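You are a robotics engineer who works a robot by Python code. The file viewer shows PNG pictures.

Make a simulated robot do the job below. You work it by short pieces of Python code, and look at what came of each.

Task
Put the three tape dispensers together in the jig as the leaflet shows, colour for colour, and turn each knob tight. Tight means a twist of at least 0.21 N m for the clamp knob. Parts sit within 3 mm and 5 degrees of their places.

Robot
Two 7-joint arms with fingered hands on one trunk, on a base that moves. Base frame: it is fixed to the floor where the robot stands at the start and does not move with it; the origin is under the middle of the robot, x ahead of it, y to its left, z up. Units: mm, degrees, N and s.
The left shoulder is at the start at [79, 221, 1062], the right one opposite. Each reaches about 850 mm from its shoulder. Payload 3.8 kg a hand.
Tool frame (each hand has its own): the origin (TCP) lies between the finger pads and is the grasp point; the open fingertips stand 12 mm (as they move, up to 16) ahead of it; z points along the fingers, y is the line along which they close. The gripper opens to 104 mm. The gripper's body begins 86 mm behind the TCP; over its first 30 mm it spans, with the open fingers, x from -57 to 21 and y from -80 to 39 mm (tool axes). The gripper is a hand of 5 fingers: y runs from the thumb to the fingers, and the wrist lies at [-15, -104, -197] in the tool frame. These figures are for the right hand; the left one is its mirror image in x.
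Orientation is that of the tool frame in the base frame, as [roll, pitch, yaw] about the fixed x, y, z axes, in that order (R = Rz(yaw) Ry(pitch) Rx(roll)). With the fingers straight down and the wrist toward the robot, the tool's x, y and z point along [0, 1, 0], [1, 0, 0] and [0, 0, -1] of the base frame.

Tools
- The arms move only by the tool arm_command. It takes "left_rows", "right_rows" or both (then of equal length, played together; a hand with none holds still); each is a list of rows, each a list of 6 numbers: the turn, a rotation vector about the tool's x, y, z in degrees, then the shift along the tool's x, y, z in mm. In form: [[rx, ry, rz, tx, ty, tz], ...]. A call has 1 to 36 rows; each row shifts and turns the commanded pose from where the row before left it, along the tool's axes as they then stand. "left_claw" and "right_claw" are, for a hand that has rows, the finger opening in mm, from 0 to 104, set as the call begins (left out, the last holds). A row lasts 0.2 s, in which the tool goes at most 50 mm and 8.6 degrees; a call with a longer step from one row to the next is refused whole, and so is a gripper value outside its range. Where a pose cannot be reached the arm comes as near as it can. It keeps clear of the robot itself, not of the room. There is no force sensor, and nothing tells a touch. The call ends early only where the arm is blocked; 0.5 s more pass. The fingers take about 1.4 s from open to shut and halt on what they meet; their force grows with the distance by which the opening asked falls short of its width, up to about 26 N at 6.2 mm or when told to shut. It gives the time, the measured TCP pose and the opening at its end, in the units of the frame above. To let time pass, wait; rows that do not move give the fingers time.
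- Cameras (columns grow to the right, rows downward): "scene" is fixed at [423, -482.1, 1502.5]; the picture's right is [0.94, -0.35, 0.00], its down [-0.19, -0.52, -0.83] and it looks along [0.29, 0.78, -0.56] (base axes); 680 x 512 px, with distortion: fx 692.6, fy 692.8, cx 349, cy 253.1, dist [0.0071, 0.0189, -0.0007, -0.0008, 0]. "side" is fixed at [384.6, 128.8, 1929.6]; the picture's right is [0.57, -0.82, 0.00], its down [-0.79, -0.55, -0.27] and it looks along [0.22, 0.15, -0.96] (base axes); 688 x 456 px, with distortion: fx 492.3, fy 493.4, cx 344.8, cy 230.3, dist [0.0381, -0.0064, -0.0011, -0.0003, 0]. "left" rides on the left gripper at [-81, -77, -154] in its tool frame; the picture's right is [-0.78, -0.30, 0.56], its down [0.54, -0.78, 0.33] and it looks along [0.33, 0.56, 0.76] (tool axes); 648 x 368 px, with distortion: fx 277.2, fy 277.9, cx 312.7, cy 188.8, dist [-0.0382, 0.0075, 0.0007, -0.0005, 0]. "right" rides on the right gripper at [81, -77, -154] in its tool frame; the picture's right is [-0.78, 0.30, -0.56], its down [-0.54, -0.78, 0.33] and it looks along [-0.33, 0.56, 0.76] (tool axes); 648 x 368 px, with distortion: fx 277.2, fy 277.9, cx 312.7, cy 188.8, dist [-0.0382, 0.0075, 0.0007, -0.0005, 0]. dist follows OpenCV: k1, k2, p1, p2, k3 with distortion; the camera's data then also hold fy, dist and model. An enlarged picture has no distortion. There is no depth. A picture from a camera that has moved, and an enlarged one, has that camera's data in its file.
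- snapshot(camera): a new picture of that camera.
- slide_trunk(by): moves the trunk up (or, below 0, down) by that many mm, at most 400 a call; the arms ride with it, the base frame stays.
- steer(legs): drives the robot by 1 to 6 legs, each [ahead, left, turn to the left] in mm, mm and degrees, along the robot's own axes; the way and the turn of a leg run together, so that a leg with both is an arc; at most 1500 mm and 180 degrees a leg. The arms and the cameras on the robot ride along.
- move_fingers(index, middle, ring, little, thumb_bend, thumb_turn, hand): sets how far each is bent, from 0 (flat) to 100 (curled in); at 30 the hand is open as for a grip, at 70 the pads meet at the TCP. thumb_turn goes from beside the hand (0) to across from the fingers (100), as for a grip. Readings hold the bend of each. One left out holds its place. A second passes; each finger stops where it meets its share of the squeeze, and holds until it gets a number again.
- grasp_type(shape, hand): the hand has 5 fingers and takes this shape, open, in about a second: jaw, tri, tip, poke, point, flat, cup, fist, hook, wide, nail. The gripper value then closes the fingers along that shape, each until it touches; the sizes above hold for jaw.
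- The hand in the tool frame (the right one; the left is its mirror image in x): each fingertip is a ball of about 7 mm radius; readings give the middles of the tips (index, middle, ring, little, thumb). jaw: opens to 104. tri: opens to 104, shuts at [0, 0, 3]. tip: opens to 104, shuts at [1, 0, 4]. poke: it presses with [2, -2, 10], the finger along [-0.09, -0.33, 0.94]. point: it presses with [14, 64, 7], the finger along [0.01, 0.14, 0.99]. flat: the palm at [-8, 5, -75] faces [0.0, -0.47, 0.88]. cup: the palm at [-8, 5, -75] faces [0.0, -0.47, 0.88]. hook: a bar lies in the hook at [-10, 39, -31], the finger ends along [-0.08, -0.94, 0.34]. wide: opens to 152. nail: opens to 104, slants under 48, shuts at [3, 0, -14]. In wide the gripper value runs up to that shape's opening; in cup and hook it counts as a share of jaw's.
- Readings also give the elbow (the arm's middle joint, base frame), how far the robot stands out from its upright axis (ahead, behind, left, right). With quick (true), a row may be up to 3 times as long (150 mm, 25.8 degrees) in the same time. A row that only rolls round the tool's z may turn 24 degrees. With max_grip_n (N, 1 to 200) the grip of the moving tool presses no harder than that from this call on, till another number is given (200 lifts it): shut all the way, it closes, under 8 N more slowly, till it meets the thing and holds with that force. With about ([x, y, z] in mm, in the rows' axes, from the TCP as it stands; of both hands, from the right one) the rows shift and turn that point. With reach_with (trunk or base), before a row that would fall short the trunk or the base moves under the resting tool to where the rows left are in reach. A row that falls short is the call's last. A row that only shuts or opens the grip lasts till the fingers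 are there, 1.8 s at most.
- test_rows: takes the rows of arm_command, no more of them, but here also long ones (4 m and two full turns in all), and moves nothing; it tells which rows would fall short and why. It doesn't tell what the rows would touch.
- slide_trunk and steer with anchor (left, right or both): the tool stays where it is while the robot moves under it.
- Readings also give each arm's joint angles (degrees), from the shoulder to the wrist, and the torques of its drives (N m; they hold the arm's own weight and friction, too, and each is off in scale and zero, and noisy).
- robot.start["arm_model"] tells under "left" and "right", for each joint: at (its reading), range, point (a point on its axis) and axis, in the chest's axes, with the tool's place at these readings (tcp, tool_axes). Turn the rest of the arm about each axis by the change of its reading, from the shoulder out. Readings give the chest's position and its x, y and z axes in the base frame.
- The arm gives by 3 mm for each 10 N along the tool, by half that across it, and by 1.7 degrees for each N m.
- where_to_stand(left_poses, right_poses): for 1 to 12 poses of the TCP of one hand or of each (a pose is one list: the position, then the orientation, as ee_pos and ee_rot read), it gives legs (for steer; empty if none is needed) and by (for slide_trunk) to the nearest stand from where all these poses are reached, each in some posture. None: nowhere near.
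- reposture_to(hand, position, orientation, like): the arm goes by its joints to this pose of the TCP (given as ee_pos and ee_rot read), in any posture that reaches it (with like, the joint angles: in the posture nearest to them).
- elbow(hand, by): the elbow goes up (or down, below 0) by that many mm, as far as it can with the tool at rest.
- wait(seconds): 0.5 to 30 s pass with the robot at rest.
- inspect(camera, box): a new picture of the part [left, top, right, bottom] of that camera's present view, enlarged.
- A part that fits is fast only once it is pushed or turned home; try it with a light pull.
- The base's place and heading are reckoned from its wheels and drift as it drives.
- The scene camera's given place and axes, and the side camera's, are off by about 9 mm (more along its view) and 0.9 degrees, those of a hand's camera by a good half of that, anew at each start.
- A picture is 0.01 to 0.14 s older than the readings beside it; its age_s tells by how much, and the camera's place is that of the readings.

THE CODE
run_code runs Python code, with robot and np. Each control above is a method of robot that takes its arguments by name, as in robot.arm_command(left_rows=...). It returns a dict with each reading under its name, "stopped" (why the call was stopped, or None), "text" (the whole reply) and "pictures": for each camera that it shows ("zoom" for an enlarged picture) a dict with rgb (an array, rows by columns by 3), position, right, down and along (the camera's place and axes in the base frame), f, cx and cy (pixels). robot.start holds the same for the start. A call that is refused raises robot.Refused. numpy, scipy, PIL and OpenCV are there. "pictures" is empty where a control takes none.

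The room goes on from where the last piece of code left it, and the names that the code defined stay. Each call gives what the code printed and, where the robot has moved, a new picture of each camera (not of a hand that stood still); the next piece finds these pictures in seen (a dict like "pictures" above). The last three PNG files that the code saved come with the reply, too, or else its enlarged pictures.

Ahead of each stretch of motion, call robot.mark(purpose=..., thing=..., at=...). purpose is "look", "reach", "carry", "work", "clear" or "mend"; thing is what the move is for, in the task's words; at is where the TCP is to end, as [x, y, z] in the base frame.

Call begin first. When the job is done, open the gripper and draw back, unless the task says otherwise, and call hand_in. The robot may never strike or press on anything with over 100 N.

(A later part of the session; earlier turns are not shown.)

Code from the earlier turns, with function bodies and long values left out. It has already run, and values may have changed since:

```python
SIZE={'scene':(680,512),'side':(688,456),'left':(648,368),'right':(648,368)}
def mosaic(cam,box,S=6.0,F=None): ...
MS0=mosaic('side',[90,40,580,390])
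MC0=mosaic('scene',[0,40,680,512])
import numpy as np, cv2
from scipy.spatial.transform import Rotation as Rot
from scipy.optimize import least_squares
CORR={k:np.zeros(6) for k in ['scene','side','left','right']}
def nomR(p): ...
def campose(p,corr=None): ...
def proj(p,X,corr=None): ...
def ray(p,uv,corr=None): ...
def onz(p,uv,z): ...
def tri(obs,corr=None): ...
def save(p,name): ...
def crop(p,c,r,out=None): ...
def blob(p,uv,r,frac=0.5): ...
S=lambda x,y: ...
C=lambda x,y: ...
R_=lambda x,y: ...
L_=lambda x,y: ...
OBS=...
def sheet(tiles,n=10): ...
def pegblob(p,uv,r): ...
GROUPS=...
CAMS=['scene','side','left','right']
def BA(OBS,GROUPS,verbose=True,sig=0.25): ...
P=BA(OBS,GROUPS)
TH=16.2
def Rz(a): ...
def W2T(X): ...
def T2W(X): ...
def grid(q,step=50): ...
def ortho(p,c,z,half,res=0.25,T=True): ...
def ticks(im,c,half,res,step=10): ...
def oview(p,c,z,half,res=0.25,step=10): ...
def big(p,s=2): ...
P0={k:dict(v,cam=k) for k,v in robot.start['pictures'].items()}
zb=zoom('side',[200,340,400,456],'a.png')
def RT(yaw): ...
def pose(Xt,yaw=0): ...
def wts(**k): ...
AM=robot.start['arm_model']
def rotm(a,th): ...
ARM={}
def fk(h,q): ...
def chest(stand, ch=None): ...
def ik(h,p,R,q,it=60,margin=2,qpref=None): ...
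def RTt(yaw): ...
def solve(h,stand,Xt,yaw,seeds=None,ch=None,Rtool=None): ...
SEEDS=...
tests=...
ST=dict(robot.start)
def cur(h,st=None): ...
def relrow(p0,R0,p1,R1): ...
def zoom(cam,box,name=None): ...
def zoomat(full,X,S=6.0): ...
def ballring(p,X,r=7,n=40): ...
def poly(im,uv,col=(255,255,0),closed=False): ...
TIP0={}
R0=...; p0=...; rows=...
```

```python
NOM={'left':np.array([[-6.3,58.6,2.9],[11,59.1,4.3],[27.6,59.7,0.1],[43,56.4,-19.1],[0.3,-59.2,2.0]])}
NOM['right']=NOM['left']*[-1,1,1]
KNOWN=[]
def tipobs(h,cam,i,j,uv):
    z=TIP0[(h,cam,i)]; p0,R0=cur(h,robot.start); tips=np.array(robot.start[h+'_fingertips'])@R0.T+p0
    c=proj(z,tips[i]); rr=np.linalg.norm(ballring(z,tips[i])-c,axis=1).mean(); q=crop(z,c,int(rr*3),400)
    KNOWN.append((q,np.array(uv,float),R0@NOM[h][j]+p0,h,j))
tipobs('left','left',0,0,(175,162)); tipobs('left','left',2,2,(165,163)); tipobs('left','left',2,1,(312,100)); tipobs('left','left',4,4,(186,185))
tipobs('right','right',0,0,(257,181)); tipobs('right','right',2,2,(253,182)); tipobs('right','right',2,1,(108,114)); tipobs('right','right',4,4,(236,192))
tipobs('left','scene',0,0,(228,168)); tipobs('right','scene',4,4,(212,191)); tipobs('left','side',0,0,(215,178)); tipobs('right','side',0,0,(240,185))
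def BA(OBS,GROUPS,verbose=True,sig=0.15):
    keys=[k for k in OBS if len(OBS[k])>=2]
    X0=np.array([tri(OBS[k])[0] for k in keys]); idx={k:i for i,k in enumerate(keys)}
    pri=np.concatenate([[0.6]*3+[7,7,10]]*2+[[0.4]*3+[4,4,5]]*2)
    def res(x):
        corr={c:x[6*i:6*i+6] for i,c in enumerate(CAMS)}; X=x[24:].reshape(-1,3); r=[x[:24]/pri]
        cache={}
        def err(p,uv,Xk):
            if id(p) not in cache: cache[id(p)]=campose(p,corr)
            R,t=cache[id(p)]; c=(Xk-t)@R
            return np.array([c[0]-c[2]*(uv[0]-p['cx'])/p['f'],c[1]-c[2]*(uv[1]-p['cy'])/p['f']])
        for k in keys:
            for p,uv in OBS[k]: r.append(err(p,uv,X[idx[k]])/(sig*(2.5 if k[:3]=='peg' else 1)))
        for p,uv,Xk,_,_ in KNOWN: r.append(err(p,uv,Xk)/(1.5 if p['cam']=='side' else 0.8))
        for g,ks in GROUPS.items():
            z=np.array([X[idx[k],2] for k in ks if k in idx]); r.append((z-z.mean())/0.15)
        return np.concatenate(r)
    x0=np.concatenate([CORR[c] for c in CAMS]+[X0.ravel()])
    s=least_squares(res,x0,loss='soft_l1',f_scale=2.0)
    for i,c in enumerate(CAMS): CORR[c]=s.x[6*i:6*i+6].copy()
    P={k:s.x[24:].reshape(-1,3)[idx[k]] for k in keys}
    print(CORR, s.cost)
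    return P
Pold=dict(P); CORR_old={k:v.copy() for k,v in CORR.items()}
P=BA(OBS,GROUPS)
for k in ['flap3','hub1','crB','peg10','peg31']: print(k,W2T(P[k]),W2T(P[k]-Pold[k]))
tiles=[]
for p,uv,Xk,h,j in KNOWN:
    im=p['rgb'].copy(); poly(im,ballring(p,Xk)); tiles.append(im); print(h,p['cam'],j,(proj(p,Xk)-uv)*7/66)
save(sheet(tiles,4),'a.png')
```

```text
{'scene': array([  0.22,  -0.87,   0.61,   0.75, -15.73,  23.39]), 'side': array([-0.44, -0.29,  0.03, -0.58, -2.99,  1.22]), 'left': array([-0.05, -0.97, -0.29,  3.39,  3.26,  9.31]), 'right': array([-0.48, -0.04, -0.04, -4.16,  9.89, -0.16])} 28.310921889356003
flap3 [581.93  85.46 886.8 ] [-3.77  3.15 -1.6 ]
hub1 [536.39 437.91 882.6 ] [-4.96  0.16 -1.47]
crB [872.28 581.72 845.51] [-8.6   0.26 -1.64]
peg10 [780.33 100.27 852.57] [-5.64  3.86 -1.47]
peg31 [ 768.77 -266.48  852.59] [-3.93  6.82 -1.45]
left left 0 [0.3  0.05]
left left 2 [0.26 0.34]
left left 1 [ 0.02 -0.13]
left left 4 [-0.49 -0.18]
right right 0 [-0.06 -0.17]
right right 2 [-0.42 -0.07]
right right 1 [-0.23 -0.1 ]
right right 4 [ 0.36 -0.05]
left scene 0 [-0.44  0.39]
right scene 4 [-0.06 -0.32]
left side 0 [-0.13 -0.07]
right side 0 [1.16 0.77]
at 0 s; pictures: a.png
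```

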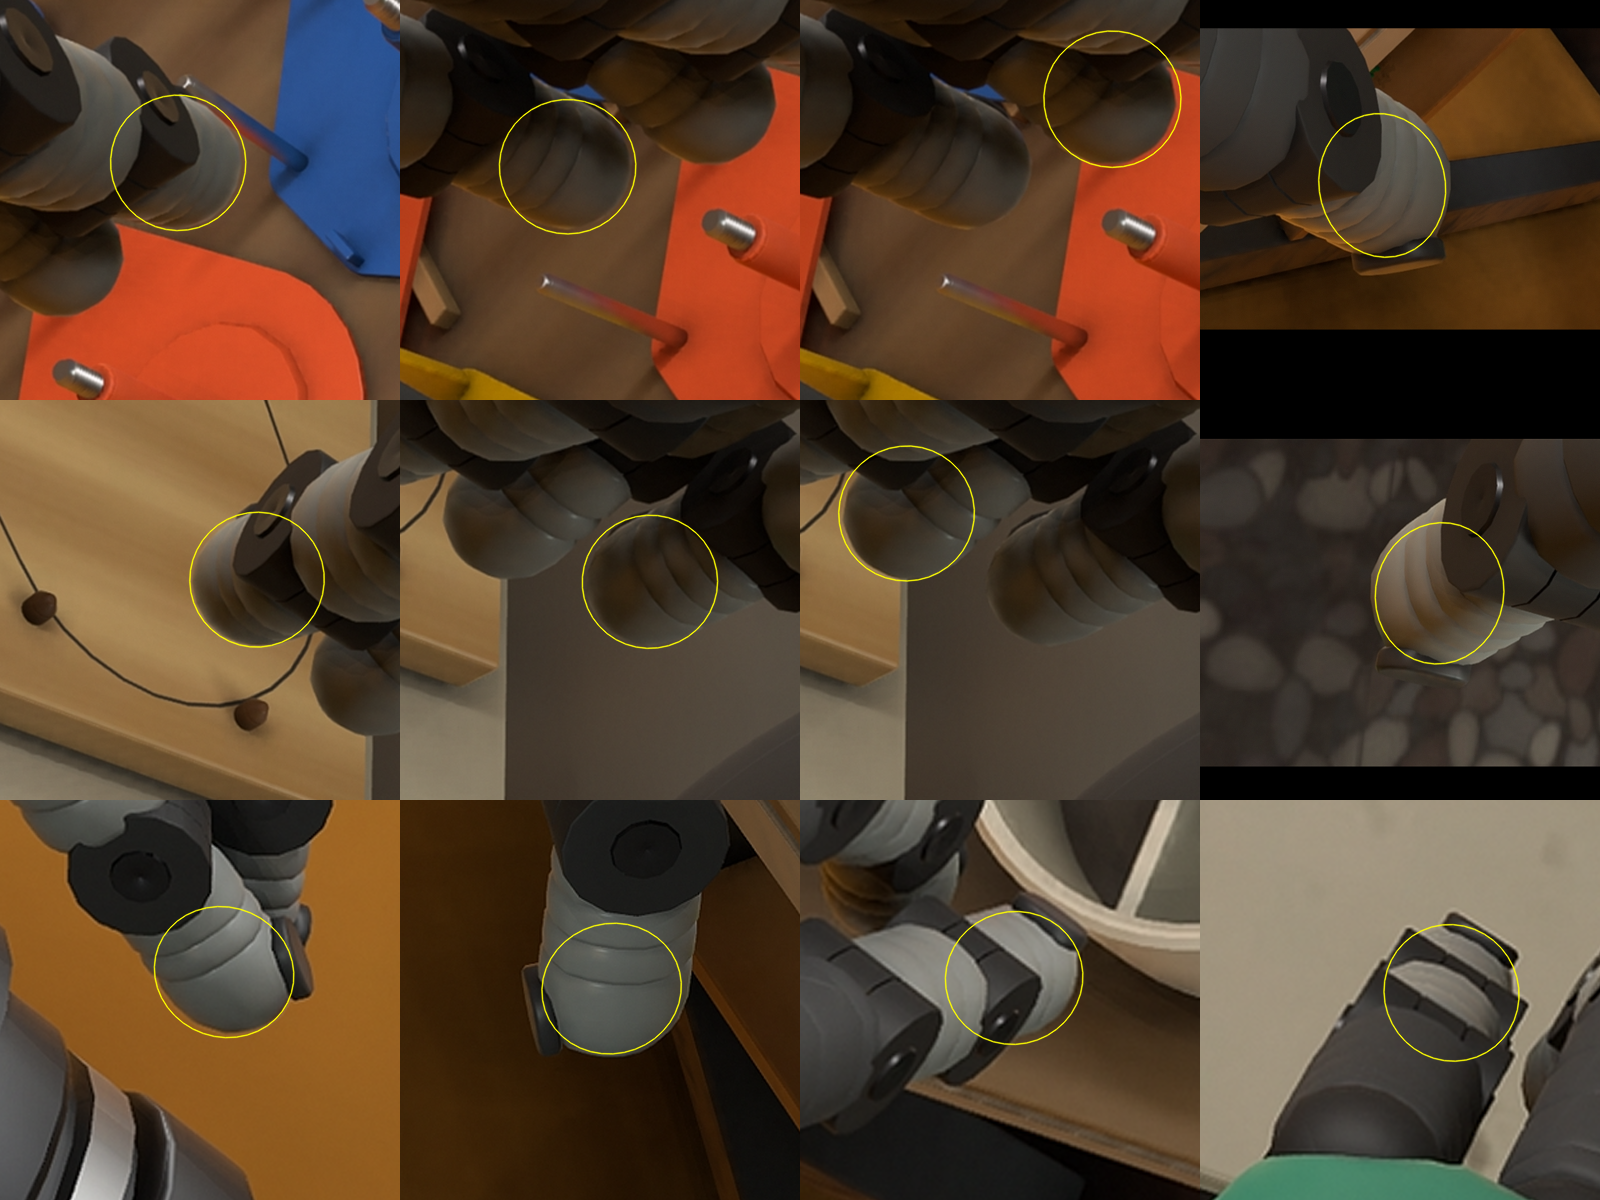

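```python
d=np.mean([P['peg3%d'%i]-P['peg1%d'%i] for i in (0,1,3,4,5)],0); THold=TH
print(np.linalg.norm(d)/2, np.degrees(np.arctan2(d[0],-d[1])))
# similarity old->new
A=np.array([Pold[k] for k in P]); B=np.array([P[k] for k in P]); ma,mb=A.mean(0),B.mean(0)
U,s,Vt=np.linalg.svd((B-mb).T@(A-ma)); Rs=U@Vt; sc=s.sum()/((A-ma)**2).sum()
print(sc,np.degrees(Rot.from_matrix(Rs).as_rotvec()),np.abs((A-ma)@Rs.T*sc+mb-B).max())
TH=float(np.degrees(np.arctan2(d[0],-d[1])))
def old2new(Xt): return W2T((Rz(THold)@np.array(Xt,float)-ma)@Rs.T*sc+mb)
for k,X in dict(n1=(701.3,62.1,850),n2=(701.3,-89.6,850),n3=(701.3,-241.2,850),brown=(979.5,525.5,885),red=(979.5,389.3,885),tan=(967.5,253.8,885),stud=(702.2,259.23,905.6),pinF=(742.44,314.36,899),pinR=(778.44,259.03,899),plate=(742,314,839.5),boss=(702,259,842.7),shoulder=(702,259,890.2),tray=(702,259,836.5)).items(): print(k,old2new(X))
for k in P: print(k,W2T(P[k]))
PT={k:W2T(v) for k,v in P.items()}
save(oview(MS0,(740,430),904,170,0.28,20),'a.png')
qa=crop(MC0,(430*3,345*3),330,1320); save(qa,'b.png')
```

```text
150.43122175477967 16.43698622126053
0.9917719227702577 [-0.02  0.07  0.25] 0.16186707801261946
n1 [696.81  63.01 848.59]
n2 [696.85 -87.44 848.6 ]
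n3 [ 696.89 -237.79  848.6 ]
brown [972.65 522.67 882.91]
red [972.69 387.59 882.92]
tan [960.82 253.21 882.94]
stud [697.73 258.53 903.72]
pinF [737.62 313.21 897.11]
pinR [773.33 258.35 897.07]
plate [737.1  312.85 838.1 ]
boss [697.45 258.29 841.33]
shoulder [697.51 258.3  888.44]
tray [697.44 258.29 835.18]
flap3 [582.28  83.06 886.8 ]
flap2 [582.42 148.17 886.83]
flap1 [582.49 213.3  886.83]
rol3 [572.17  53.02 886.91]
rol2 [572.33 118.13 886.92]
rol1 [572.46 183.29 886.89]
knob3 [503.    67.2  851.45]
knob2 [500.18 149.67 851.45]
knob1 [503.26 197.46 851.47]
hub3 [537.68 263.55 882.65]
hub2 [538.03 349.64 882.54]
hub1 [538.2  435.68 882.6 ]
cyA [874.85 231.94 845.55]
cyB [875.11 308.04 845.46]
cyC [820.43 272.18 845.55]
cbA [873.84 365.93 845.51]
cbB [873.79 441.87 845.5 ]
cbC [819.39 406.01 845.54]
crA [874.82 502.07 845.53]
crB [874.68 578.11 845.51]
crC [820.23 542.26 845.55]
peg10 [780.74  97.05 852.57]
peg11 [767.68  31.13 852.57]
peg12 [692.66   3.76 852.54]
peg13 [645.35  32.6  852.59]
peg14 [652.63 103.02 852.57]
peg15 [721.84 133.42 852.59]
peg20 [780.84 -53.42 852.59]
peg21 [ 767.77 -119.23  852.57]
peg22 [ 692.52 -146.76  852.54]
peg23 [ 645.34 -117.87  852.57]
peg24 [652.51 -47.46 852.56]
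peg25 [722.03 -17.   852.6 ]
peg30 [ 780.81 -203.83  852.58]
peg31 [ 767.66 -269.66  852.59]
peg33 [ 645.42 -268.26  852.58]
peg34 [ 652.44 -197.99  852.56]
peg35 [ 721.9  -167.37  852.58]
at 0 s; pictures: a.png, b.png
```

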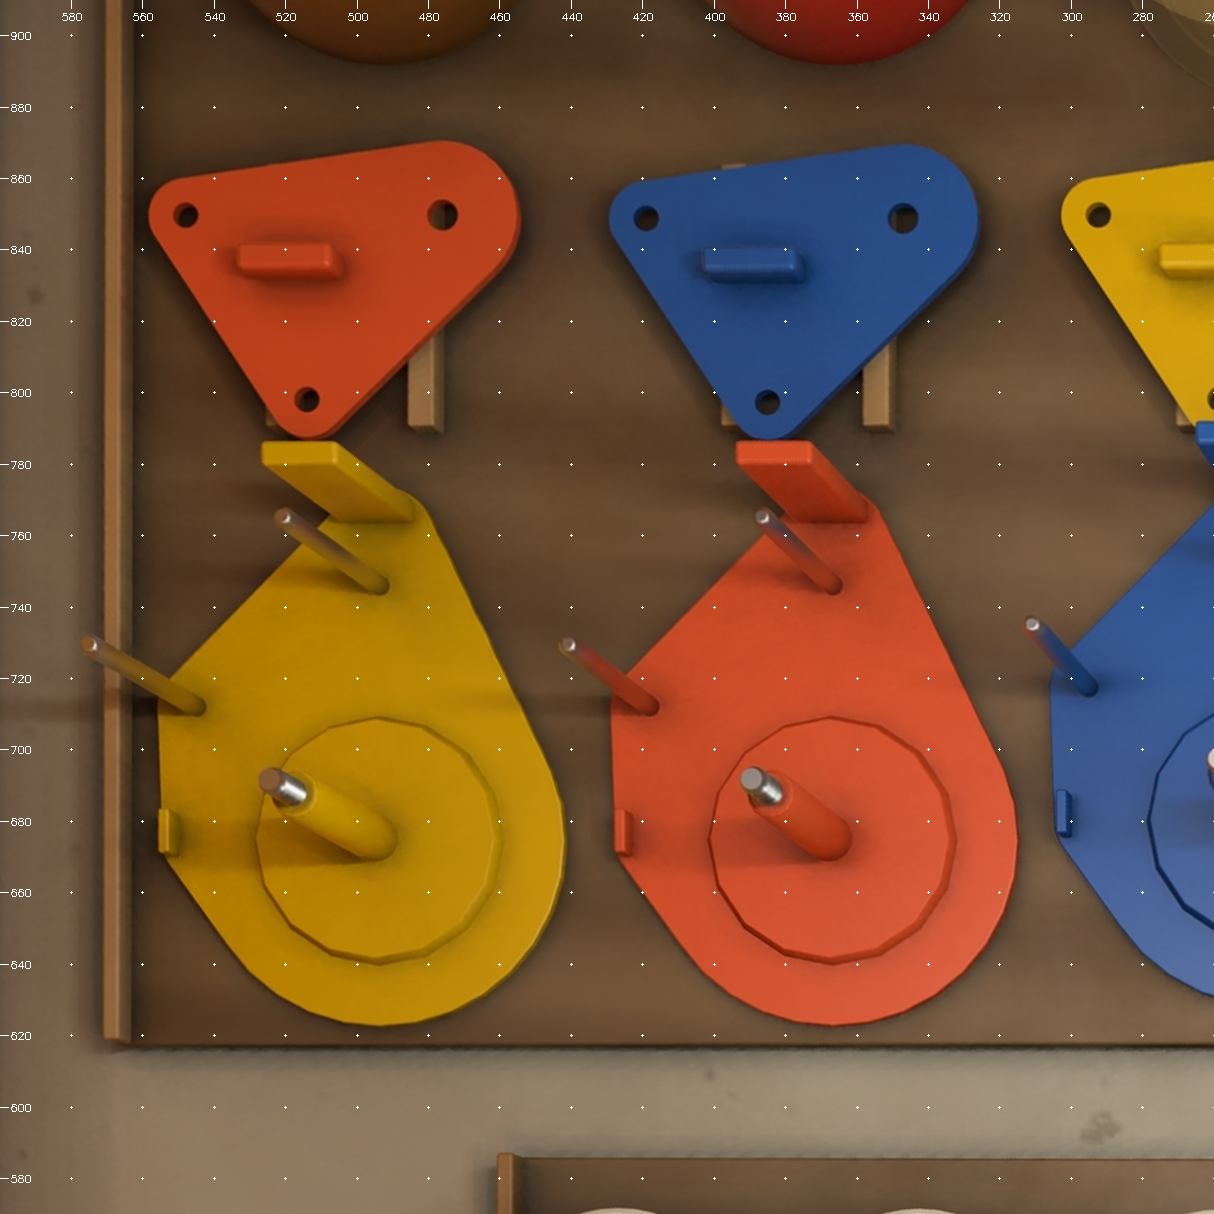

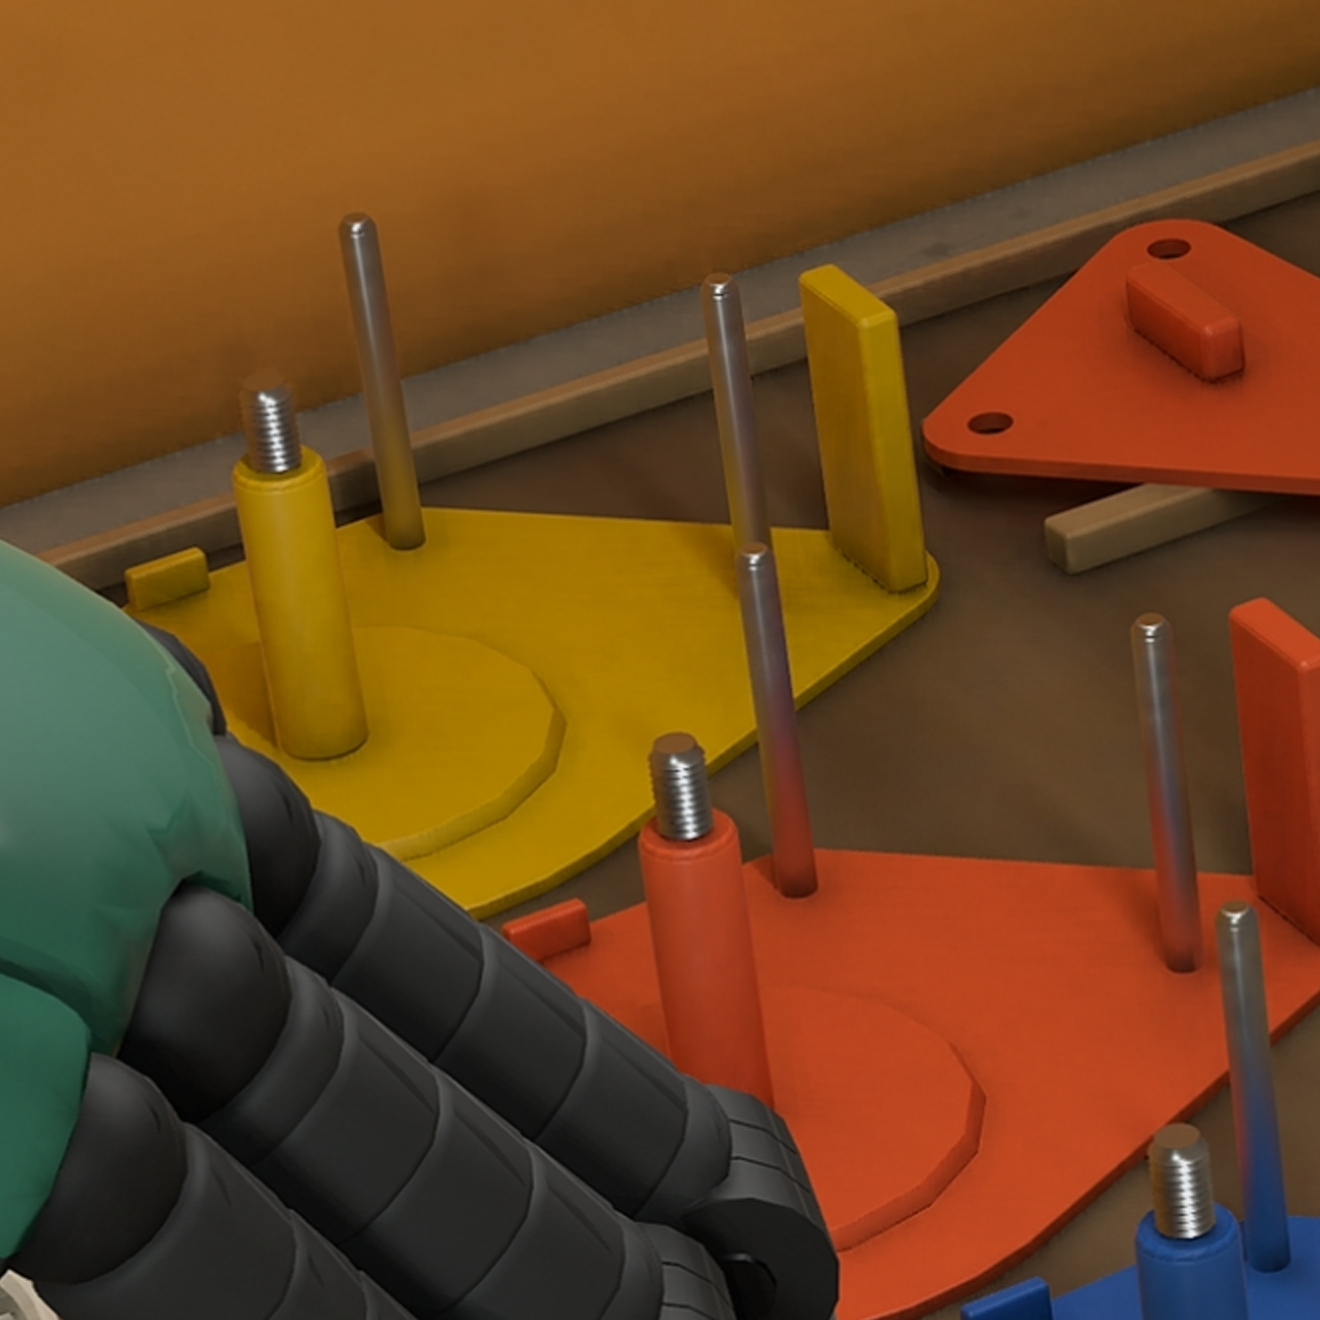

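```python
def opix(p,c,z,half,res,j,i):
    return proj(p,T2W([c[0]+half-(i+0.5)*res,c[1]+half-(j+0.5)*res,z]))
o=lambda j,i:(MS0,opix(MS0,(740,430),904,170,0.28,j,i))
for k,(a,b) in {'studY':((271,779),(266,381)),'pinFY':((90,644),(357,219)),'pinRY':((284,517),(719,279)),'studR':((751,778),(677,743)),'pinFR':((568,645),(753,548)),'pinRR':((762,517),(1150,620)),'ribNR':((331,266),(1203,325)),'ribFR':((333,245),(1238,317)),'ribNL':((238,265),(1128,274)),'ribbaseNR':((338,280),(1207,379))}.items():
    X,e=tri([o(*a),(qa,b)]); print(k,W2T(X),e); PT[k]=W2T(X)
PT['studB']=old2new((702.2,259.23,905.6)); PT['pinFB']=old2new((742.44,314.36,899)); PT['pinRB']=old2new((778.44,259.03,899))
stand=(215,70,-TH)
print(T2W([215,70,0]))
def show(h,X,y,stand=stand,ch=None,seeds=None):
    for e,q,el in solve(h,stand,X,y,seeds,ch): print('  ',h,X,y,round(e,1),np.round(q),np.round(el))
sl=[[20,50,30,100,60,-80,0],[60,30,0,90,40,-80,20]]
for X,y in [((692,390,980),0),((692,390,880),0),((692,524,880),0),((698,258,880),0),((697,63,900),0),((697,-238,900),0)]: show('left',X,y,seeds=sl)
sr=[[20,50,-30,100,-60,80,0],[0,20,0,110,-60,80,0],ARM['right']['q0']]
for X,y in [((430,-300,1000),0),((480,-250,1000),30),((538,436,880),90),((538,263,880),90),((697,63,900),0),((697,-238,900),0)]: show('right',X,y,seeds=sr)
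```

```text
studY [691.84 523.81 904.26] [0.17 0.17]
pinFY [731.88 578.63 896.69] [0.05 0.05]
pinRY [767.6  523.73 897.06] [0.09 0.09]
studR [692.26 389.69 903.6 ] [0.13 0.13]
pinFR [731.55 443.59 897.21] [0.17 0.17]
pinRR [767.65 388.99 897.  ] [0.12 0.12]
ribNR [854.36 529.18 858.13] [0.13 0.13]
ribFR [860.72 528.81 857.67] [0.11 0.11]
ribNL [856.1  557.88 855.07] [0.04 0.04]
ribbaseNR [855.65 532.86 845.93] [0.21 0.21]
[186.41 127.98   0.  ]
   left (692, 390, 980) 0 0.0 [   8.   54.   53.  133.   63. -113.   22.] [423. 498. 908.]
   left (692, 390, 980) 0 0.0 [   8.   54.   53.  133.   63. -113.   22.] [422. 498. 908.]
   left (692, 390, 880) 0 0.2 [  -6.   39.   51.  138.   51. -100.   15.] [353. 467. 855.]
   left (692, 390, 880) 0 0.0 [   1.   34.   49.  138.   47. -105.   10.] [369. 442. 834.]
   left (692, 524, 880) 0 0.0 [ -6.  39.  66. 119.  57. -98.  -7.] [349. 472. 861.]
   left (692, 524, 880) 0 0.0 [   2.   36.   65.  119.   52. -103.  -11.] [372. 453. 843.]
   left (698, 258, 880) 0 10.8 [  12.   53.   18.  142.   45. -104.   43.] [437. 480. 890.]
   left (698, 258, 880) 0 10.8 [  16.   43.   17.  142.   39. -110.   36.] [442. 447. 857.]
   left (697, 63, 900) 0 0.0 [  78.   46.  -58.  133.   46. -111.   82.] [602. 386. 980.]
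   left (697, 63, 900) 0 0.1 [  83.   48.  -62.  133.   48. -109.   85.] [603. 391. 996.]
   left (697, -238, 900) 0 0.1 [  90.  -13.  -67.   71.   28. -107.   81.] [ 585.   93. 1003.]
   left (697, -238, 900) 0 0.2 [  76.  -21.  -51.   71.    2. -111.   67.] [546.  69. 952.]
   right (430, -300, 1000) 0 59.9 [-64.  52. 110. 142. -59.  72. 170.] [   4. -358. 1039.]
   right (430, -300, 1000) 0 59.9 [-64.  52. 110. 142. -59.  72. 170.] [   4. -358. 1039.]
   right (430, -300, 1000) 0 24.1 [ 112.  112.  -60.  142.  -68.   81. -163.] [  60. -409. 1065.]
   right (480, -250, 1000) 30 19.8 [-64.  76. 108. 140. -61.  72. 170.] [ 102. -432. 1062.]
   right (480, -250, 1000) 30 19.8 [-64.  76. 108. 140. -61.  72. 170.] [ 102. -432. 1062.]
   right (480, -250, 1000) 30 18.5 [ 168.   97. -118.  142.  -71.   81. -170.] [ 151. -449. 1048.]
   right (538, 436, 880) 90 116.2 [ 168.  -21. -142.   67.   -4.  -13.  170.] [ 392.  -88. 1290.]
   right (538, 436, 880) 90 214.2 [ 137.  -21. -106.   69.  -56.   26.  170.] [ 477. -103. 1199.]
   right (538, 436, 880) 90 125.9 [ 102.  -21.  -92.   85.  -99.   40. -170.] [ 514. -113. 1051.]
   right (538, 263, 880) 90 0.2 [  62.  -21.  -63.   96. -126.   91.  167.] [ 458. -100.  896.]
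   right (538, 263, 880) 90 0.1 [  62.  -21.  -63.   96. -126.   91.  167.] [ 458. -100.  896.]
   right (538, 263, 880) 90 84.3 [ 117.   -3.  -97.   98.  -83.   45. -170.] [ 510. -203. 1121.]
   right (697, 63, 900) 0 0.0 [  83.    4.  -67.  105.   37. -102.   65.] [ 494. -239.  969.]
   right (697, 63, 900) 0 129.0 [  39.  -21.  -19.  109. -162.   99.  170.] [390. -96. 829.]
   right (697, 63, 900) 0 0.2 [ 106.   10.  -86.  105. -123.   87. -101.] [ 500. -267. 1073.]
   right (697, -238, 900) 0 0.0 [-19. 142.  29. 116.  91. -31.  53.] [ 324. -370. 1248.]
   right (697, -238, 900) 0 23.5 [  47.    2.   -0.  115. -162.  111.  170.] [ 397. -226.  831.]
   right (697, -238, 900) 0 0.0 [  94.   58.  -72.  116. -115.   72. -138.] [ 328. -440. 1039.]
at 0 s; pictures: none, as the robot has not moved
```

```python
for h in ('left','right'):
    x,R,ps,axs=fk(h,np.zeros(7)); print(h,x,'\n',R,'\n',ps,'\n',axs)
```

```text
left [   4.41  205.99 -839.96] 
 [[-0.   0.8 -0.6]
 [ 1.   0.  -0. ]
 [-0.  -0.6 -0.8]] 
 [[  39.7   151.9     0.2 ]
 [  39.7   221.      0.2 ]
 [  39.67  221.04  -87.35]
 [  69.31  221.07 -291.72]
 [  39.71  221.03 -396.58]
 [  39.7   221.   -619.65]
 [  39.69  221.   -674.54]] 
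 [[ 0. -1. -0.]
 [ 1.  0.  0.]
 [-0. -0.  1.]
 [ 0. -1.  0.]
 [-0.  0.  1.]
 [ 0. -1.  0.]
 [-0.  0.  1.]]
right [   4.59 -206.18 -840.1 ] 
 [[-0.   0.8 -0.6]
 [ 1.   0.  -0. ]
 [ 0.  -0.6 -0.8]] 
 [[  39.7  -152.2     0.2 ]
 [  39.71 -221.2     0.19]
 [  39.76 -221.22  -87.42]
 [  69.36 -221.11 -291.82]
 [  39.78 -221.13 -396.8 ]
 [  39.85 -221.14 -619.76]
 [  39.78 -221.14 -674.66]] 
 [[ 0. -1. -0.]
 [-1.  0. -0.]
 [ 0.  0. -1.]
 [-0. -1. -0.]
 [ 0.  0. -1.]
 [ 0. -1. -0.]
 [ 0.  0. -1.]]
at 0 s; pictures: none, as the robot has not moved
```

```python
GEO={}
for h in ('left','right'):
    x,R,ps,axs=fk(h,np.zeros(7)); GEO[h]=dict(S=ps[1],E=ps[3]-ps[1],W=ps[5]-ps[1],Rt=R,wt=R.T@(ps[5]-x),sg=1 if h=='left' else -1)
_q4=np.linspace(12,150,700)
def _w(h,q4):
    G=GEO[h]; return G['E']+Rot.from_rotvec(np.outer(np.radians(q4),[0,-1,0])).apply(G['W']-G['E'])
_d4={h:np.linalg.norm(_w(h,_q4),axis=1) for h in GEO}
print(_d4['left'][[0,-30]])
PSI=np.radians(np.arange(-180,180,3.))
def allik(h,p,R):
    G=GEO[h]; w=p+R@G['wt']-G['S']; d=np.linalg.norm(w)
    if d>_d4[h][0] or d<_d4[h][-1]: return None
    q4=np.interp(-d,-_d4[h],_q4); w0=_w(h,np.array([q4]))[0]; n=w/d; n0=w0/np.linalg.norm(w0)
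    c=np.cross(n0,n); R0=Rot.from_rotvec(c/max(np.linalg.norm(c),1e-9)*np.arctan2(np.linalg.norm(c),n0@n))
    Rs=Rot.from_rotvec(np.outer(PSI,n))*R0
    e=Rs.as_euler('YXZ',degrees=True); sg=G['sg']
    Rw=(Rs*Rot.from_rotvec([0,-np.radians(q4),0])).inv()*Rot.from_matrix(R@G['Rt'].T)
    f=Rw.as_euler('ZYZ',degrees=True); el=Rs.apply(G['E'])+G['S']
    wrap=lambda a:(a+180)%360-180
    out=[]
    for bs in (0,1):
        s=np.c_[-e[:,0],sg*e[:,1],sg*e[:,2]] if bs==0 else np.c_[wrap(-e[:,0]+180),wrap(180-sg*e[:,1]),wrap(sg*e[:,2]+180)]
        for bw in (0,1):
            t=np.c_[sg*f[:,0],-f[:,1],sg*f[:,2]] if bw==0 else np.c_[wrap(sg*f[:,0]+180),f[:,1],wrap(sg*f[:,2]+180)]
            out.append(np.c_[s,np.full(len(PSI),q4),t])
    return np.array(out),el,w+G['S']
def CH(by):
    pitch=np.interp(by,[-150,0,200,307],[26,14,3,0]); x=np.interp(by,[-150,0,200,307],[120,37.7,-30,-45])
    return np.array([x,-2,1071+by]),Rot.from_euler('y',pitch,degrees=True).as_matrix()
def score(h,stand,ch,X,yaw,Rtool=None,branch=(0,),full=False):
    c,Rc=chest(stand,ch); r=allik(h,Rc.T@(np.array(X,float)-c),Rc.T@(RTt(yaw) if Rtool is None else Rtool))
    if r is None: return (-99,None,None)
    Q,el,w=r; el=el@Rc.T+c; rng=ARM[h]['rng']; best=(-99,None,None)
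    for b in branch:
        q=Q[b]; m=np.minimum(q-rng[:,0],rng[:,1]-q); m[:,3]=np.minimum(144-q[:,3],(q[:,3]-15))*1.5
        s=m.min(1); s=np.minimum(s,(590-el[:,1])/3); s=np.minimum(s,(np.where(el[:,0]>400,el[:,2]-950,200))/3); s=np.minimum(s,85-q[:,1]) if b<2 else s
        s=np.minimum(s,(w@Rc.T+c)[2]/3-el[:,2]/3+60)
        i=np.argmax(s)
        if s[i]>best[0]: best=(s[i],q[i],el[i])
    return best
q=ARM['right']['q0']; x,R,ps,_=fk('right',q); Q,el,w=allik('right',x,R); i=np.argmin(np.linalg.norm(el-ps[3],axis=1)); print(Q[:,i],q)
N1,N2,N3=[(697,v) for v in (63,-87.4,-237.8)]
def stages(yfr=0):
  return {
 'frames':[((692,390,880),-10),((698,258,880),-10),((692,524,880),0),((692,524,960),0),((698,258,960),-10),(N1+(895,),-10),(N3+(895,),0),(N3+(960,),0)],
 'rolls':[((973,523,868),25),((973,523,950),25),((961,253,868),0),(N1+(885,),-40),(N1+(960,),-40),(N3+(885,),-40),(N3+(960,),-40)],
 'hubs':[((538,436,878),-80),((538,264,878),-80),((538,264,950),-80),(N1+(970,),10),(N3+(900,),0),(N3+(970,),0)],
 'rollers':[((572,183,880),-45),((572,53,880),-45),((572,183,950),-45),(((773,63,900)),-60),((773,-238,900),-60),((773,-238,970),-60)],
 'flaps':[((582,213,880),-55),((582,83,880),-55),((582,213,950),-55),(((737,118,900)),-55),((737,-183,900),-55),((737,-183,970),-55)],
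 'covers':[((860,545,852),0),((860,275,852),0),((860,545,930),0),(((740,78,920)),-90),((740,-223,920),-90),((740,-223,950),-90)],
 'knobs':[((503,197,848),-70),((503,67,848),-70),((503,197,930),-70),(N1+(920,),30),(N1+(920,),-120),(N3+(920,),10),(N3+(920,),-110)]}
res=[]
STG=stages()
for u in (150,185,215):
  for v in (-40,0,40,80):
    for hd in (-16,-25,-35):
        row={}
        for k,L in STG.items():
            row[k]=max((min(score('left',(u,v,hd),CH(by),X,y)[0] for X,y in L),by) for by in (-100,-50,0,80,160,240,300))
        res.append((min(a for a,b in row.values()),(u,v,hd),row))
res.sort(key=lambda a:-a[0])
for r in res[:12]: print(round(r[0],1),r[1],{k:(round(float(a)),b) for k,(a,b) in r[2].items()})
```

```text
[622.65 248.86]
[[ 127.14   11.67  -66.12   99.93   79.3  -112.56   83.23]
 [ 127.14   11.67  -66.12   99.93 -100.7   112.56  -96.77]
 [ -52.86  168.33  113.88   99.93   79.3  -112.56   83.23]
 [ -52.86  168.33  113.88   99.93 -100.7   112.56  -96.77]] [ 126.3    11.3   -65.31   99.95 -101.54  113.34  -96.92]
10.3 (215, 40, -35) {'frames': (27, 300), 'rolls': (10, 160), 'hubs': (24, 300), 'rollers': (11, 300), 'flaps': (19, 300), 'covers': (41, 240), 'knobs': (14, 300)}
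10.1 (215, 0, -16) {'frames': (22, 160), 'rolls': (10, 0), 'hubs': (18, 240), 'rollers': (11, 240), 'flaps': (30, 300), 'covers': (33, 160), 'knobs': (11, 240)}
8.1 (215, 0, -25) {'frames': (28, 240), 'rolls': (8, 80), 'hubs': (24, 300), 'rollers': (19, 300), 'flaps': (28, 300), 'covers': (33, 160), 'knobs': (18, 300)}
5.0 (185, 0, -25) {'frames': (29, 240), 'rolls': (5, -50), 'hubs': (25, 240), 'rollers': (12, 240), 'flaps': (35, 300), 'covers': (21, 80), 'knobs': (12, 240)}
2.6 (185, 40, -35) {'frames': (25, 240), 'rolls': (9, 80), 'hubs': (26, 300), 'rollers': (3, 240), 'flaps': (25, 300), 'covers': (32, 160), 'knobs': (3, 240)}
2.2 (215, 40, -25) {'frames': (20, 240), 'rolls': (11, 80), 'hubs': (18, 240), 'rollers': (2, 240), 'flaps': (25, 300), 'covers': (32, 160), 'knobs': (2, 240)}
1.3 (185, 0, -35) {'frames': (33, 300), 'rolls': (1, 0), 'hubs': (25, 300), 'rollers': (20, 300), 'flaps': (29, 300), 'covers': (32, 160), 'knobs': (21, 300)}
0.4 (185, 80, -35) {'frames': (23, 240), 'rolls': (16, 160), 'hubs': (14, 240), 'rollers': (1, 240), 'flaps': (23, 300), 'covers': (33, 160), 'knobs': (0, 240)}
0.3 (215, -40, -25) {'frames': (32, 240), 'rolls': (0, 0), 'hubs': (26, 300), 'rollers': (23, 300), 'flaps': (32, 300), 'covers': (22, 80), 'knobs': (24, 300)}
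-1.1 (215, -40, -16) {'frames': (27, 240), 'rolls': (-1, -100), 'hubs': (27, 240), 'rollers': (15, 240), 'flaps': (36, 300), 'covers': (21, 80), 'knobs': (16, 240)}
-1.3 (215, 0, -35) {'frames': (32, 300), 'rolls': (-1, 80), 'hubs': (23, 300), 'rollers': (14, 300), 'flaps': (23, 300), 'covers': (33, 160), 'knobs': (15, 300)}
-5.6 (215, 80, -35) {'frames': (15, 240), 'rolls': (14, 160), 'hubs': (16, 300), 'rollers': (-6, 240), 'flaps': (16, 300), 'covers': (40, 240), 'knobs': (-5, 240)}
at 0 s; pictures: none, as the robot has not moved
```

```python
z1=zoom('side',[520,330,688,456],'a.png'); z2=zoom('right',[280,230,480,340],'b.png')
X,e=tri([(P0['side'],(1282/2,877/2)),(P0['right'],(826/2,580/2))]); print('handle',W2T(X),e)
for z in (700,800,900,1000): print(z,[W2T(onz(P0['side'],uv,z)) for uv in [(592,245),(563,404),(687,420),(548,382)]],[W2T(onz(P0['right'],uv,z)) for uv in [(347,100),(436,97)]])
```

```text
handle [ 463.13 -638.74  756.47] [0.13 0.13]
700 [array([ 879.73, -480.93,  700.  ]), array([ 481.74, -489.81,  700.  ]), array([ 539.11, -761.52,  700.  ]), array([ 518.61, -446.93,  700.  ])] [array([1076.06, -437.99,  700.  ]), array([ 1448.4 , -1033.22,   700.  ])]
800 [array([ 841.37, -440.48,  800.  ]), array([ 475.76, -448.64,  800.  ]), array([ 528.46, -698.25,  800.  ]), array([ 509.62, -409.25,  800.  ])] [array([ 952.82, -355.22,  800.  ]), array([1260.31, -846.8 ,  800.  ])]
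900 [array([ 803.01, -400.03,  900.  ]), array([ 469.77, -407.47,  900.  ]), array([ 517.81, -634.97,  900.  ]), array([ 500.64, -371.57,  900.  ])] [array([ 829.58, -272.46,  900.  ]), array([1072.23, -660.37,  900.  ])]
1000 [array([ 764.65, -359.58, 1000.  ]), array([ 463.79, -366.3 , 1000.  ]), array([ 507.16, -571.7 , 1000.  ]), array([ 491.66, -333.89, 1000.  ])] [array([ 706.34, -189.69, 1000.  ]), array([ 884.15, -473.95, 1000.  ])]
at 0 s; pictures: a.png, b.png
```

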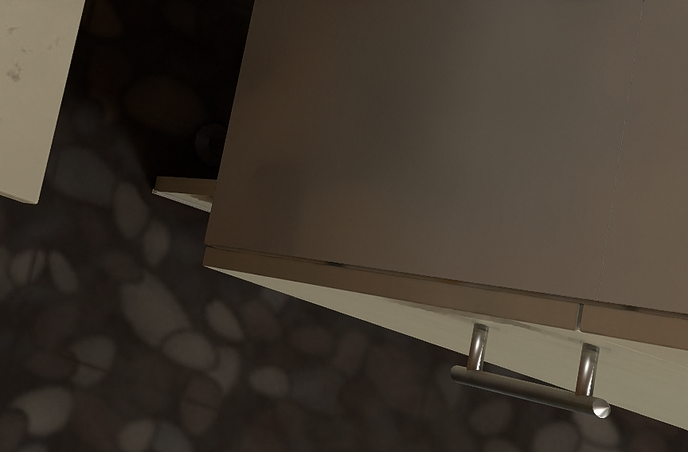

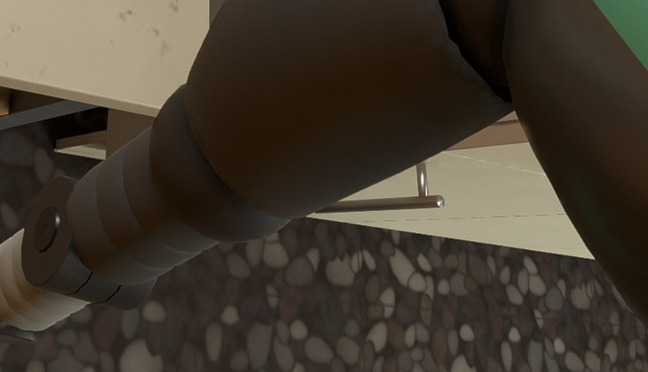

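```python
def chest_now(st=None):
    st=st or ST
    Rc=np.array(st['chest axes']).T; u,s,vt=np.linalg.svd(Rc)
    return np.array(st['chest position'],float),u@vt
c,Rc=chest_now()
q0=np.array(ST['right_joint angles'])
for qt in ([5,20,-5,85,-150,55,-100],[0,18,0,80,-120,50,-100],[10,20,-10,85,-130,65,-90]):
    print(qt)
    for s in np.linspace(0,1,7):
        x,R,ps,_=fk('right',q0+(np.array(qt)-q0)*s); print('  ',np.round(Rc@x+c),np.round(Rc@ps[5]+c),np.round(Rc@ps[3]+c),np.round(Rot.from_matrix(Rc@R).as_euler('xyz',degrees=True)))
```

```text
[5, 20, -5, 85, -150, 55, -100]
   [ 425.   60. 1125.] [ 321.   45. 1322.] [ 343. -252. 1183.] [-180.   -0.   90.]
   [ 477.   86. 1081.] [ 408.    4. 1278.] [ 367. -262. 1089.] [-170.  -19.   88.]
   [ 539.   82. 1018.] [ 486.  -47. 1194.] [ 358. -273.  991.] [-157.  -34.   75.]
   [594.  45. 918.] [ 536. -106. 1073.] [ 317. -284.  903.] [-141.  -41.   53.]
   [614. -25. 778.] [ 538. -171.  929.] [ 248. -295.  834.] [-129.  -39.   31.]
   [ 571. -123.  619.] [ 483. -241.  787.] [ 160. -307.  793.] [-128.  -31.   15.]
   [ 453. -239.  475.] [ 372. -312.  671.] [  64. -319.  785.] [-136.  -21.    7.]
[0, 18, 0, 80, -120, 50, -100]
   [ 425.   60. 1125.] [ 321.   45. 1322.] [ 343. -252. 1183.] [-180.   -0.   90.]
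   [ 462.   93. 1079.] [ 414.    2. 1277.] [ 368. -261. 1085.] [-164.  -21.   89.]
   [ 511.   99. 1022.] [ 498.  -52. 1186.] [ 357. -270.  984.] [-144.  -38.   73.]
   [564.  70. 931.] [ 547. -116. 1053.] [ 311. -280.  893.] [-118.  -44.   43.]
   [589.   7. 796.] [ 540. -187.  896.] [ 236. -290.  824.] [-100.  -37.   14.]
   [552. -89. 632.] [ 465. -262.  743.] [ 141. -301.  786.] [-97. -25.  -6.]
   [ 432. -209.  479.] [ 328. -338.  628.] [  39. -312.  785.] [-107.  -14.  -20.]
[10, 20, -10, 85, -130, 65, -90]
   [ 425.   60. 1125.] [ 321.   45. 1322.] [ 343. -252. 1183.] [-180.   -0.   90.]
   [ 465.   83. 1077.] [ 405.    7. 1278.] [ 367. -262. 1093.] [-166.  -17.   87.]
   [ 510.   86. 1015.] [ 482.  -40. 1198.] [ 360. -272.  999.] [-150.  -31.   73.]
   [552.  64. 926.] [ 532.  -94. 1083.] [ 323. -283.  913.] [-130.  -36.   51.]
   [571.  16. 805.] [ 540. -154.  947.] [ 261. -294.  844.] [-114.  -32.   27.]
   [544. -55. 661.] [ 496. -217.  807.] [ 179. -305.  799.] [-109.  -21.    9.]
   [ 456. -146.  520.] [ 401. -284.  688.] [  88. -317.  784.] [-113.   -9.   -5.]
at 0 s; pictures: none, as the robot has not moved
```

```python
LOG=[]
def upd(r):
    global ST
    for k,v in r.items():
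        if k not in('pictures','text'): ST[k]=v
    LOG.append({k:v for k,v in r.items() if k!='pictures'})
    if r.get('stopped'): print('STOPPED:',r['stopped'])
    return r
robot.mark(purpose='reach',thing='blue frame',at=[315,403,1146])
r=upd(robot.slide_trunk(by=230,anchor='both')); print(r['text'])
```

```text
time_s: 4.1
left_ee_pos: [315.8, 402.3, 1144.8]
left_ee_rot: [-180.0, 0.1, 90.0]
left_finger_gap: 103.9
left_shape: jaw
left_bend: [30.0, 30.0, 30.0, 30.0, 30.0, 97.0]
left_fingertips: [[-6.0, 58.8, 2.6], [10.6, 59.1, 4.5], [27.3, 60.2, 0.4], [42.8, 56.0, -18.9], [0.7, -58.6, 1.9]]
left_joint angles: [-39.5, 54.2, 62.2, 137.9, 72.0, -83.8, 14.8]
left_joint torques: [2.5, 8.27, 6.4, 1.25, -0.12, 0.57, 0.07]
left_elbow: [-70.2, 472.4, 1184.5]
right_ee_pos: [426.3, 61.4, 1124.4]
right_ee_rot: [-179.9, 0.0, 90.0]
right_finger_gap: 103.5
right_shape: jaw
right_bend: [30.0, 30.0, 30.0, 30.0, 30.0, 97.0]
right_fingertips: [[6.6, 57.8, 3.2], [-11.2, 59.2, 4.2], [-27.8, 59.1, -0.2], [-43.4, 56.3, -19.3], [-0.5, -59.1, 2.1]]
right_joint angles: [95.3, 17.9, -91.5, 109.6, -123.1, 89.7, -87.9]
right_joint torques: [15.0, -0.94, 8.04, -0.13, -0.52, 0.02, 0.07]
right_elbow: [300.0, -281.8, 1328.3]
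trunk travel left (down, up): [-380.0, 77.0]
robot x, y, heading: [1.8, 1.6, 0.1]
stands out: [502.0, 326.0, 541.0, 332.0]
chest position: [-24.5, -0.7, 1307.4]
chest axes: [[0.9998, 0.0, -0.0174], [0.0, 1.0, -0.0001], [0.0174, 0.0001, 0.9998]]
at 4 s; pictures: scene, side
```

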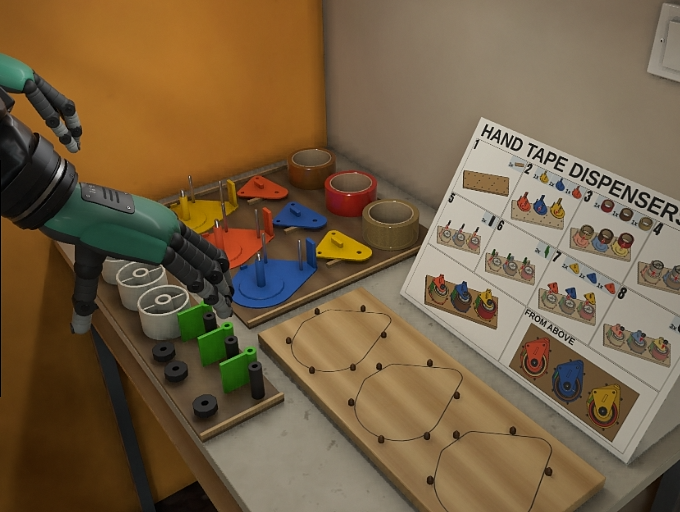

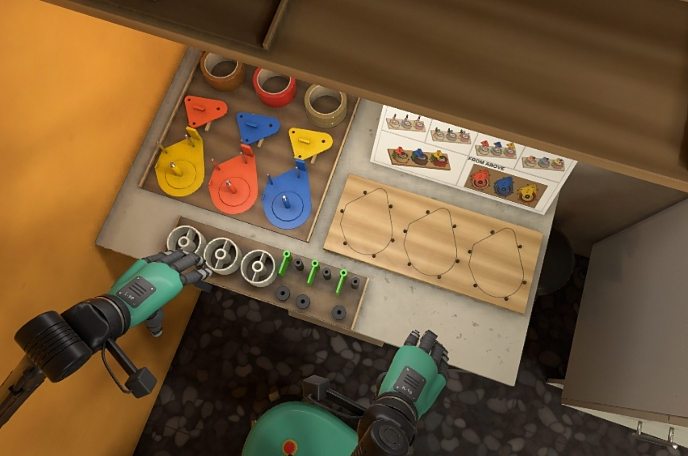

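```python
from scipy.spatial.transform import Slerp
CMD={h:cur(h) for h in ('left','right')}
def make_path(p0,R0,wps,vmax=45.,wmax=8.,acc=14.):
    """wps: list of (pos,R,blend radius,vmax for the stretch leading to it); gives poses, one a row"""
    Ps=[np.array(p0,float)]+[np.array(w[0],float) for w in wps]; Rs=[Rot.from_matrix(R0)]+[Rot.from_matrix(w[1]) for w in wps]
    k=vmax/wmax
    n=len(wps); Ls=[max(np.linalg.norm(Ps[i+1]-Ps[i]),k*np.degrees((Rs[i].inv()*Rs[i+1]).magnitude()),1e-6) for i in range(n)]
    def at(i,s): return Ps[i]+(Ps[i+1]-Ps[i])*s, Rs[i]*Rot.from_rotvec((Rs[i].inv()*Rs[i+1]).as_rotvec()*s)
    b=[0]+[min(wps[i][2],Ls[i]*0.5,Ls[i+1]*0.5) for i in range(n-1)]+[0]
    dp=[];dr=[];dv=[]
    for i in range(n):
        s0,s1=b[i]/Ls[i],1-b[i+1]/Ls[i]; v=min(wps[i][3] or vmax,vmax)
        for s in np.linspace(s0,s1,max(2,int(Ls[i]*(s1-s0)/1.0)+2))[(0 if i==0 else 1):]:
            p,r=at(i,s); dp.append(p); dr.append(r); dv.append(v)
        if i<n-1 and b[i+1]>0:
            pa,ra=at(i,s1); pc,rc=at(i+1,b[i+1]/Ls[i+1]); v2=min(wps[i+1][3] or vmax,vmax)
            for s in np.linspace(0,1,int(b[i+1]*2)+3)[1:]:
                p=(1-s)**2*pa+2*s*(1-s)*Ps[i+1]+s*s*pc
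                r=Rs[i+1]*Rot.from_rotvec((1-s)**2*(Rs[i+1].inv()*ra).as_rotvec()+s*s*(Rs[i+1].inv()*rc).as_rotvec())
                dp.append(p); dr.append(r); dv.append(v+(v2-v)*s)
    dp=np.array(dp); dr=Rot.concatenate(dr); dv=np.array(dv,float)
    ds=np.maximum(np.maximum(np.linalg.norm(np.diff(dp,axis=0),axis=1),k*np.degrees((dr[:-1].inv()*dr[1:]).magnitude())),1e-7)
    dv[0]=min(dv[0],5); dv[-1]=min(dv[-1],2.5)
    for i in range(len(ds)): dv[i+1]=min(dv[i+1],np.sqrt(dv[i]**2+2*acc*ds[i]))
    for i in range(len(ds))[::-1]: dv[i]=min(dv[i],np.sqrt(dv[i+1]**2+2*acc*ds[i]))
    t=np.r_[0,np.cumsum(2*ds/(dv[:-1]+dv[1:]))]; N=max(1,int(np.ceil(t[-1]-1e-6))); tt=np.minimum(np.linspace(0,t[-1],N+1)[1:],t[-1])
    pp=np.stack([np.interp(tt,t,dp[:,j]) for j in range(3)],1); rr=Slerp(t,dr)(tt).as_matrix()
    return list(zip(pp,rr))
def rows_of(p0,R0,poses):
    rows=[]
    for p,R in poses: rows.append(relrow(p0,R0,p,R)); p0,R0=p,R
    return rows
def goW(h,wps,claw=None,grip=None,test=True,dry=False,pre=0,post=0,**kw):
    p0,R0=CMD[h]; poses=make_path(p0,R0,wps,**kw); rows=[[0.]*6]*pre+rows_of(p0,R0,poses)+[[0.]*6]*post
    if test or dry:
        tx=robot.test_rows(**{h+'_rows':rows[:36]})['text']
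        if dry or not tx.startswith('every row is in reach'):
            print(len(rows),tx.split('\n')[0]); 
            if not dry: raise RuntimeError('not in reach')
            return
    for i in range(0,len(rows),36):
        a={h+'_rows':rows[i:i+36]}
        if claw is not None and i==0: a[h+'_claw']=float(claw)
        if grip is not None and i==0: a['max_grip_n']=float(grip)
        r=upd(robot.arm_command(**a))
        if r.get('stopped'):
            CMD[h]=cur(h); raise RuntimeError('stopped')
    CMD[h]=poses[-1]; p,R=cur(h)
    print('rows',len(rows),'t',r['time_s'],'meas-cmd',p-CMD[h][0],np.degrees(Rot.from_matrix(R@CMD[h][1].T).as_rotvec()),'gap',r[h+'_finger_gap'],'q',r[h+'_joint angles'],'elbow',r[h+'_elbow'])
    return r
def RW(yaw): return RTt(yaw)
wps=[((400,-220,1060),RW(-10),120,None),((265,-400,880),RW(-25),0,None)]
goW('right',wps,dry=True)
```

```text
16 right hand would fall short: row 13, 14, 15 (row 13: joint 3, 5 at its end (1 is at the shoulder); short by 12.0 mm and 1.0 degrees; another posture of the arm reaches the last pose; with reach_with the robot looks for a place from which the rows are in reach)
at 4 s; pictures: scene, side
```

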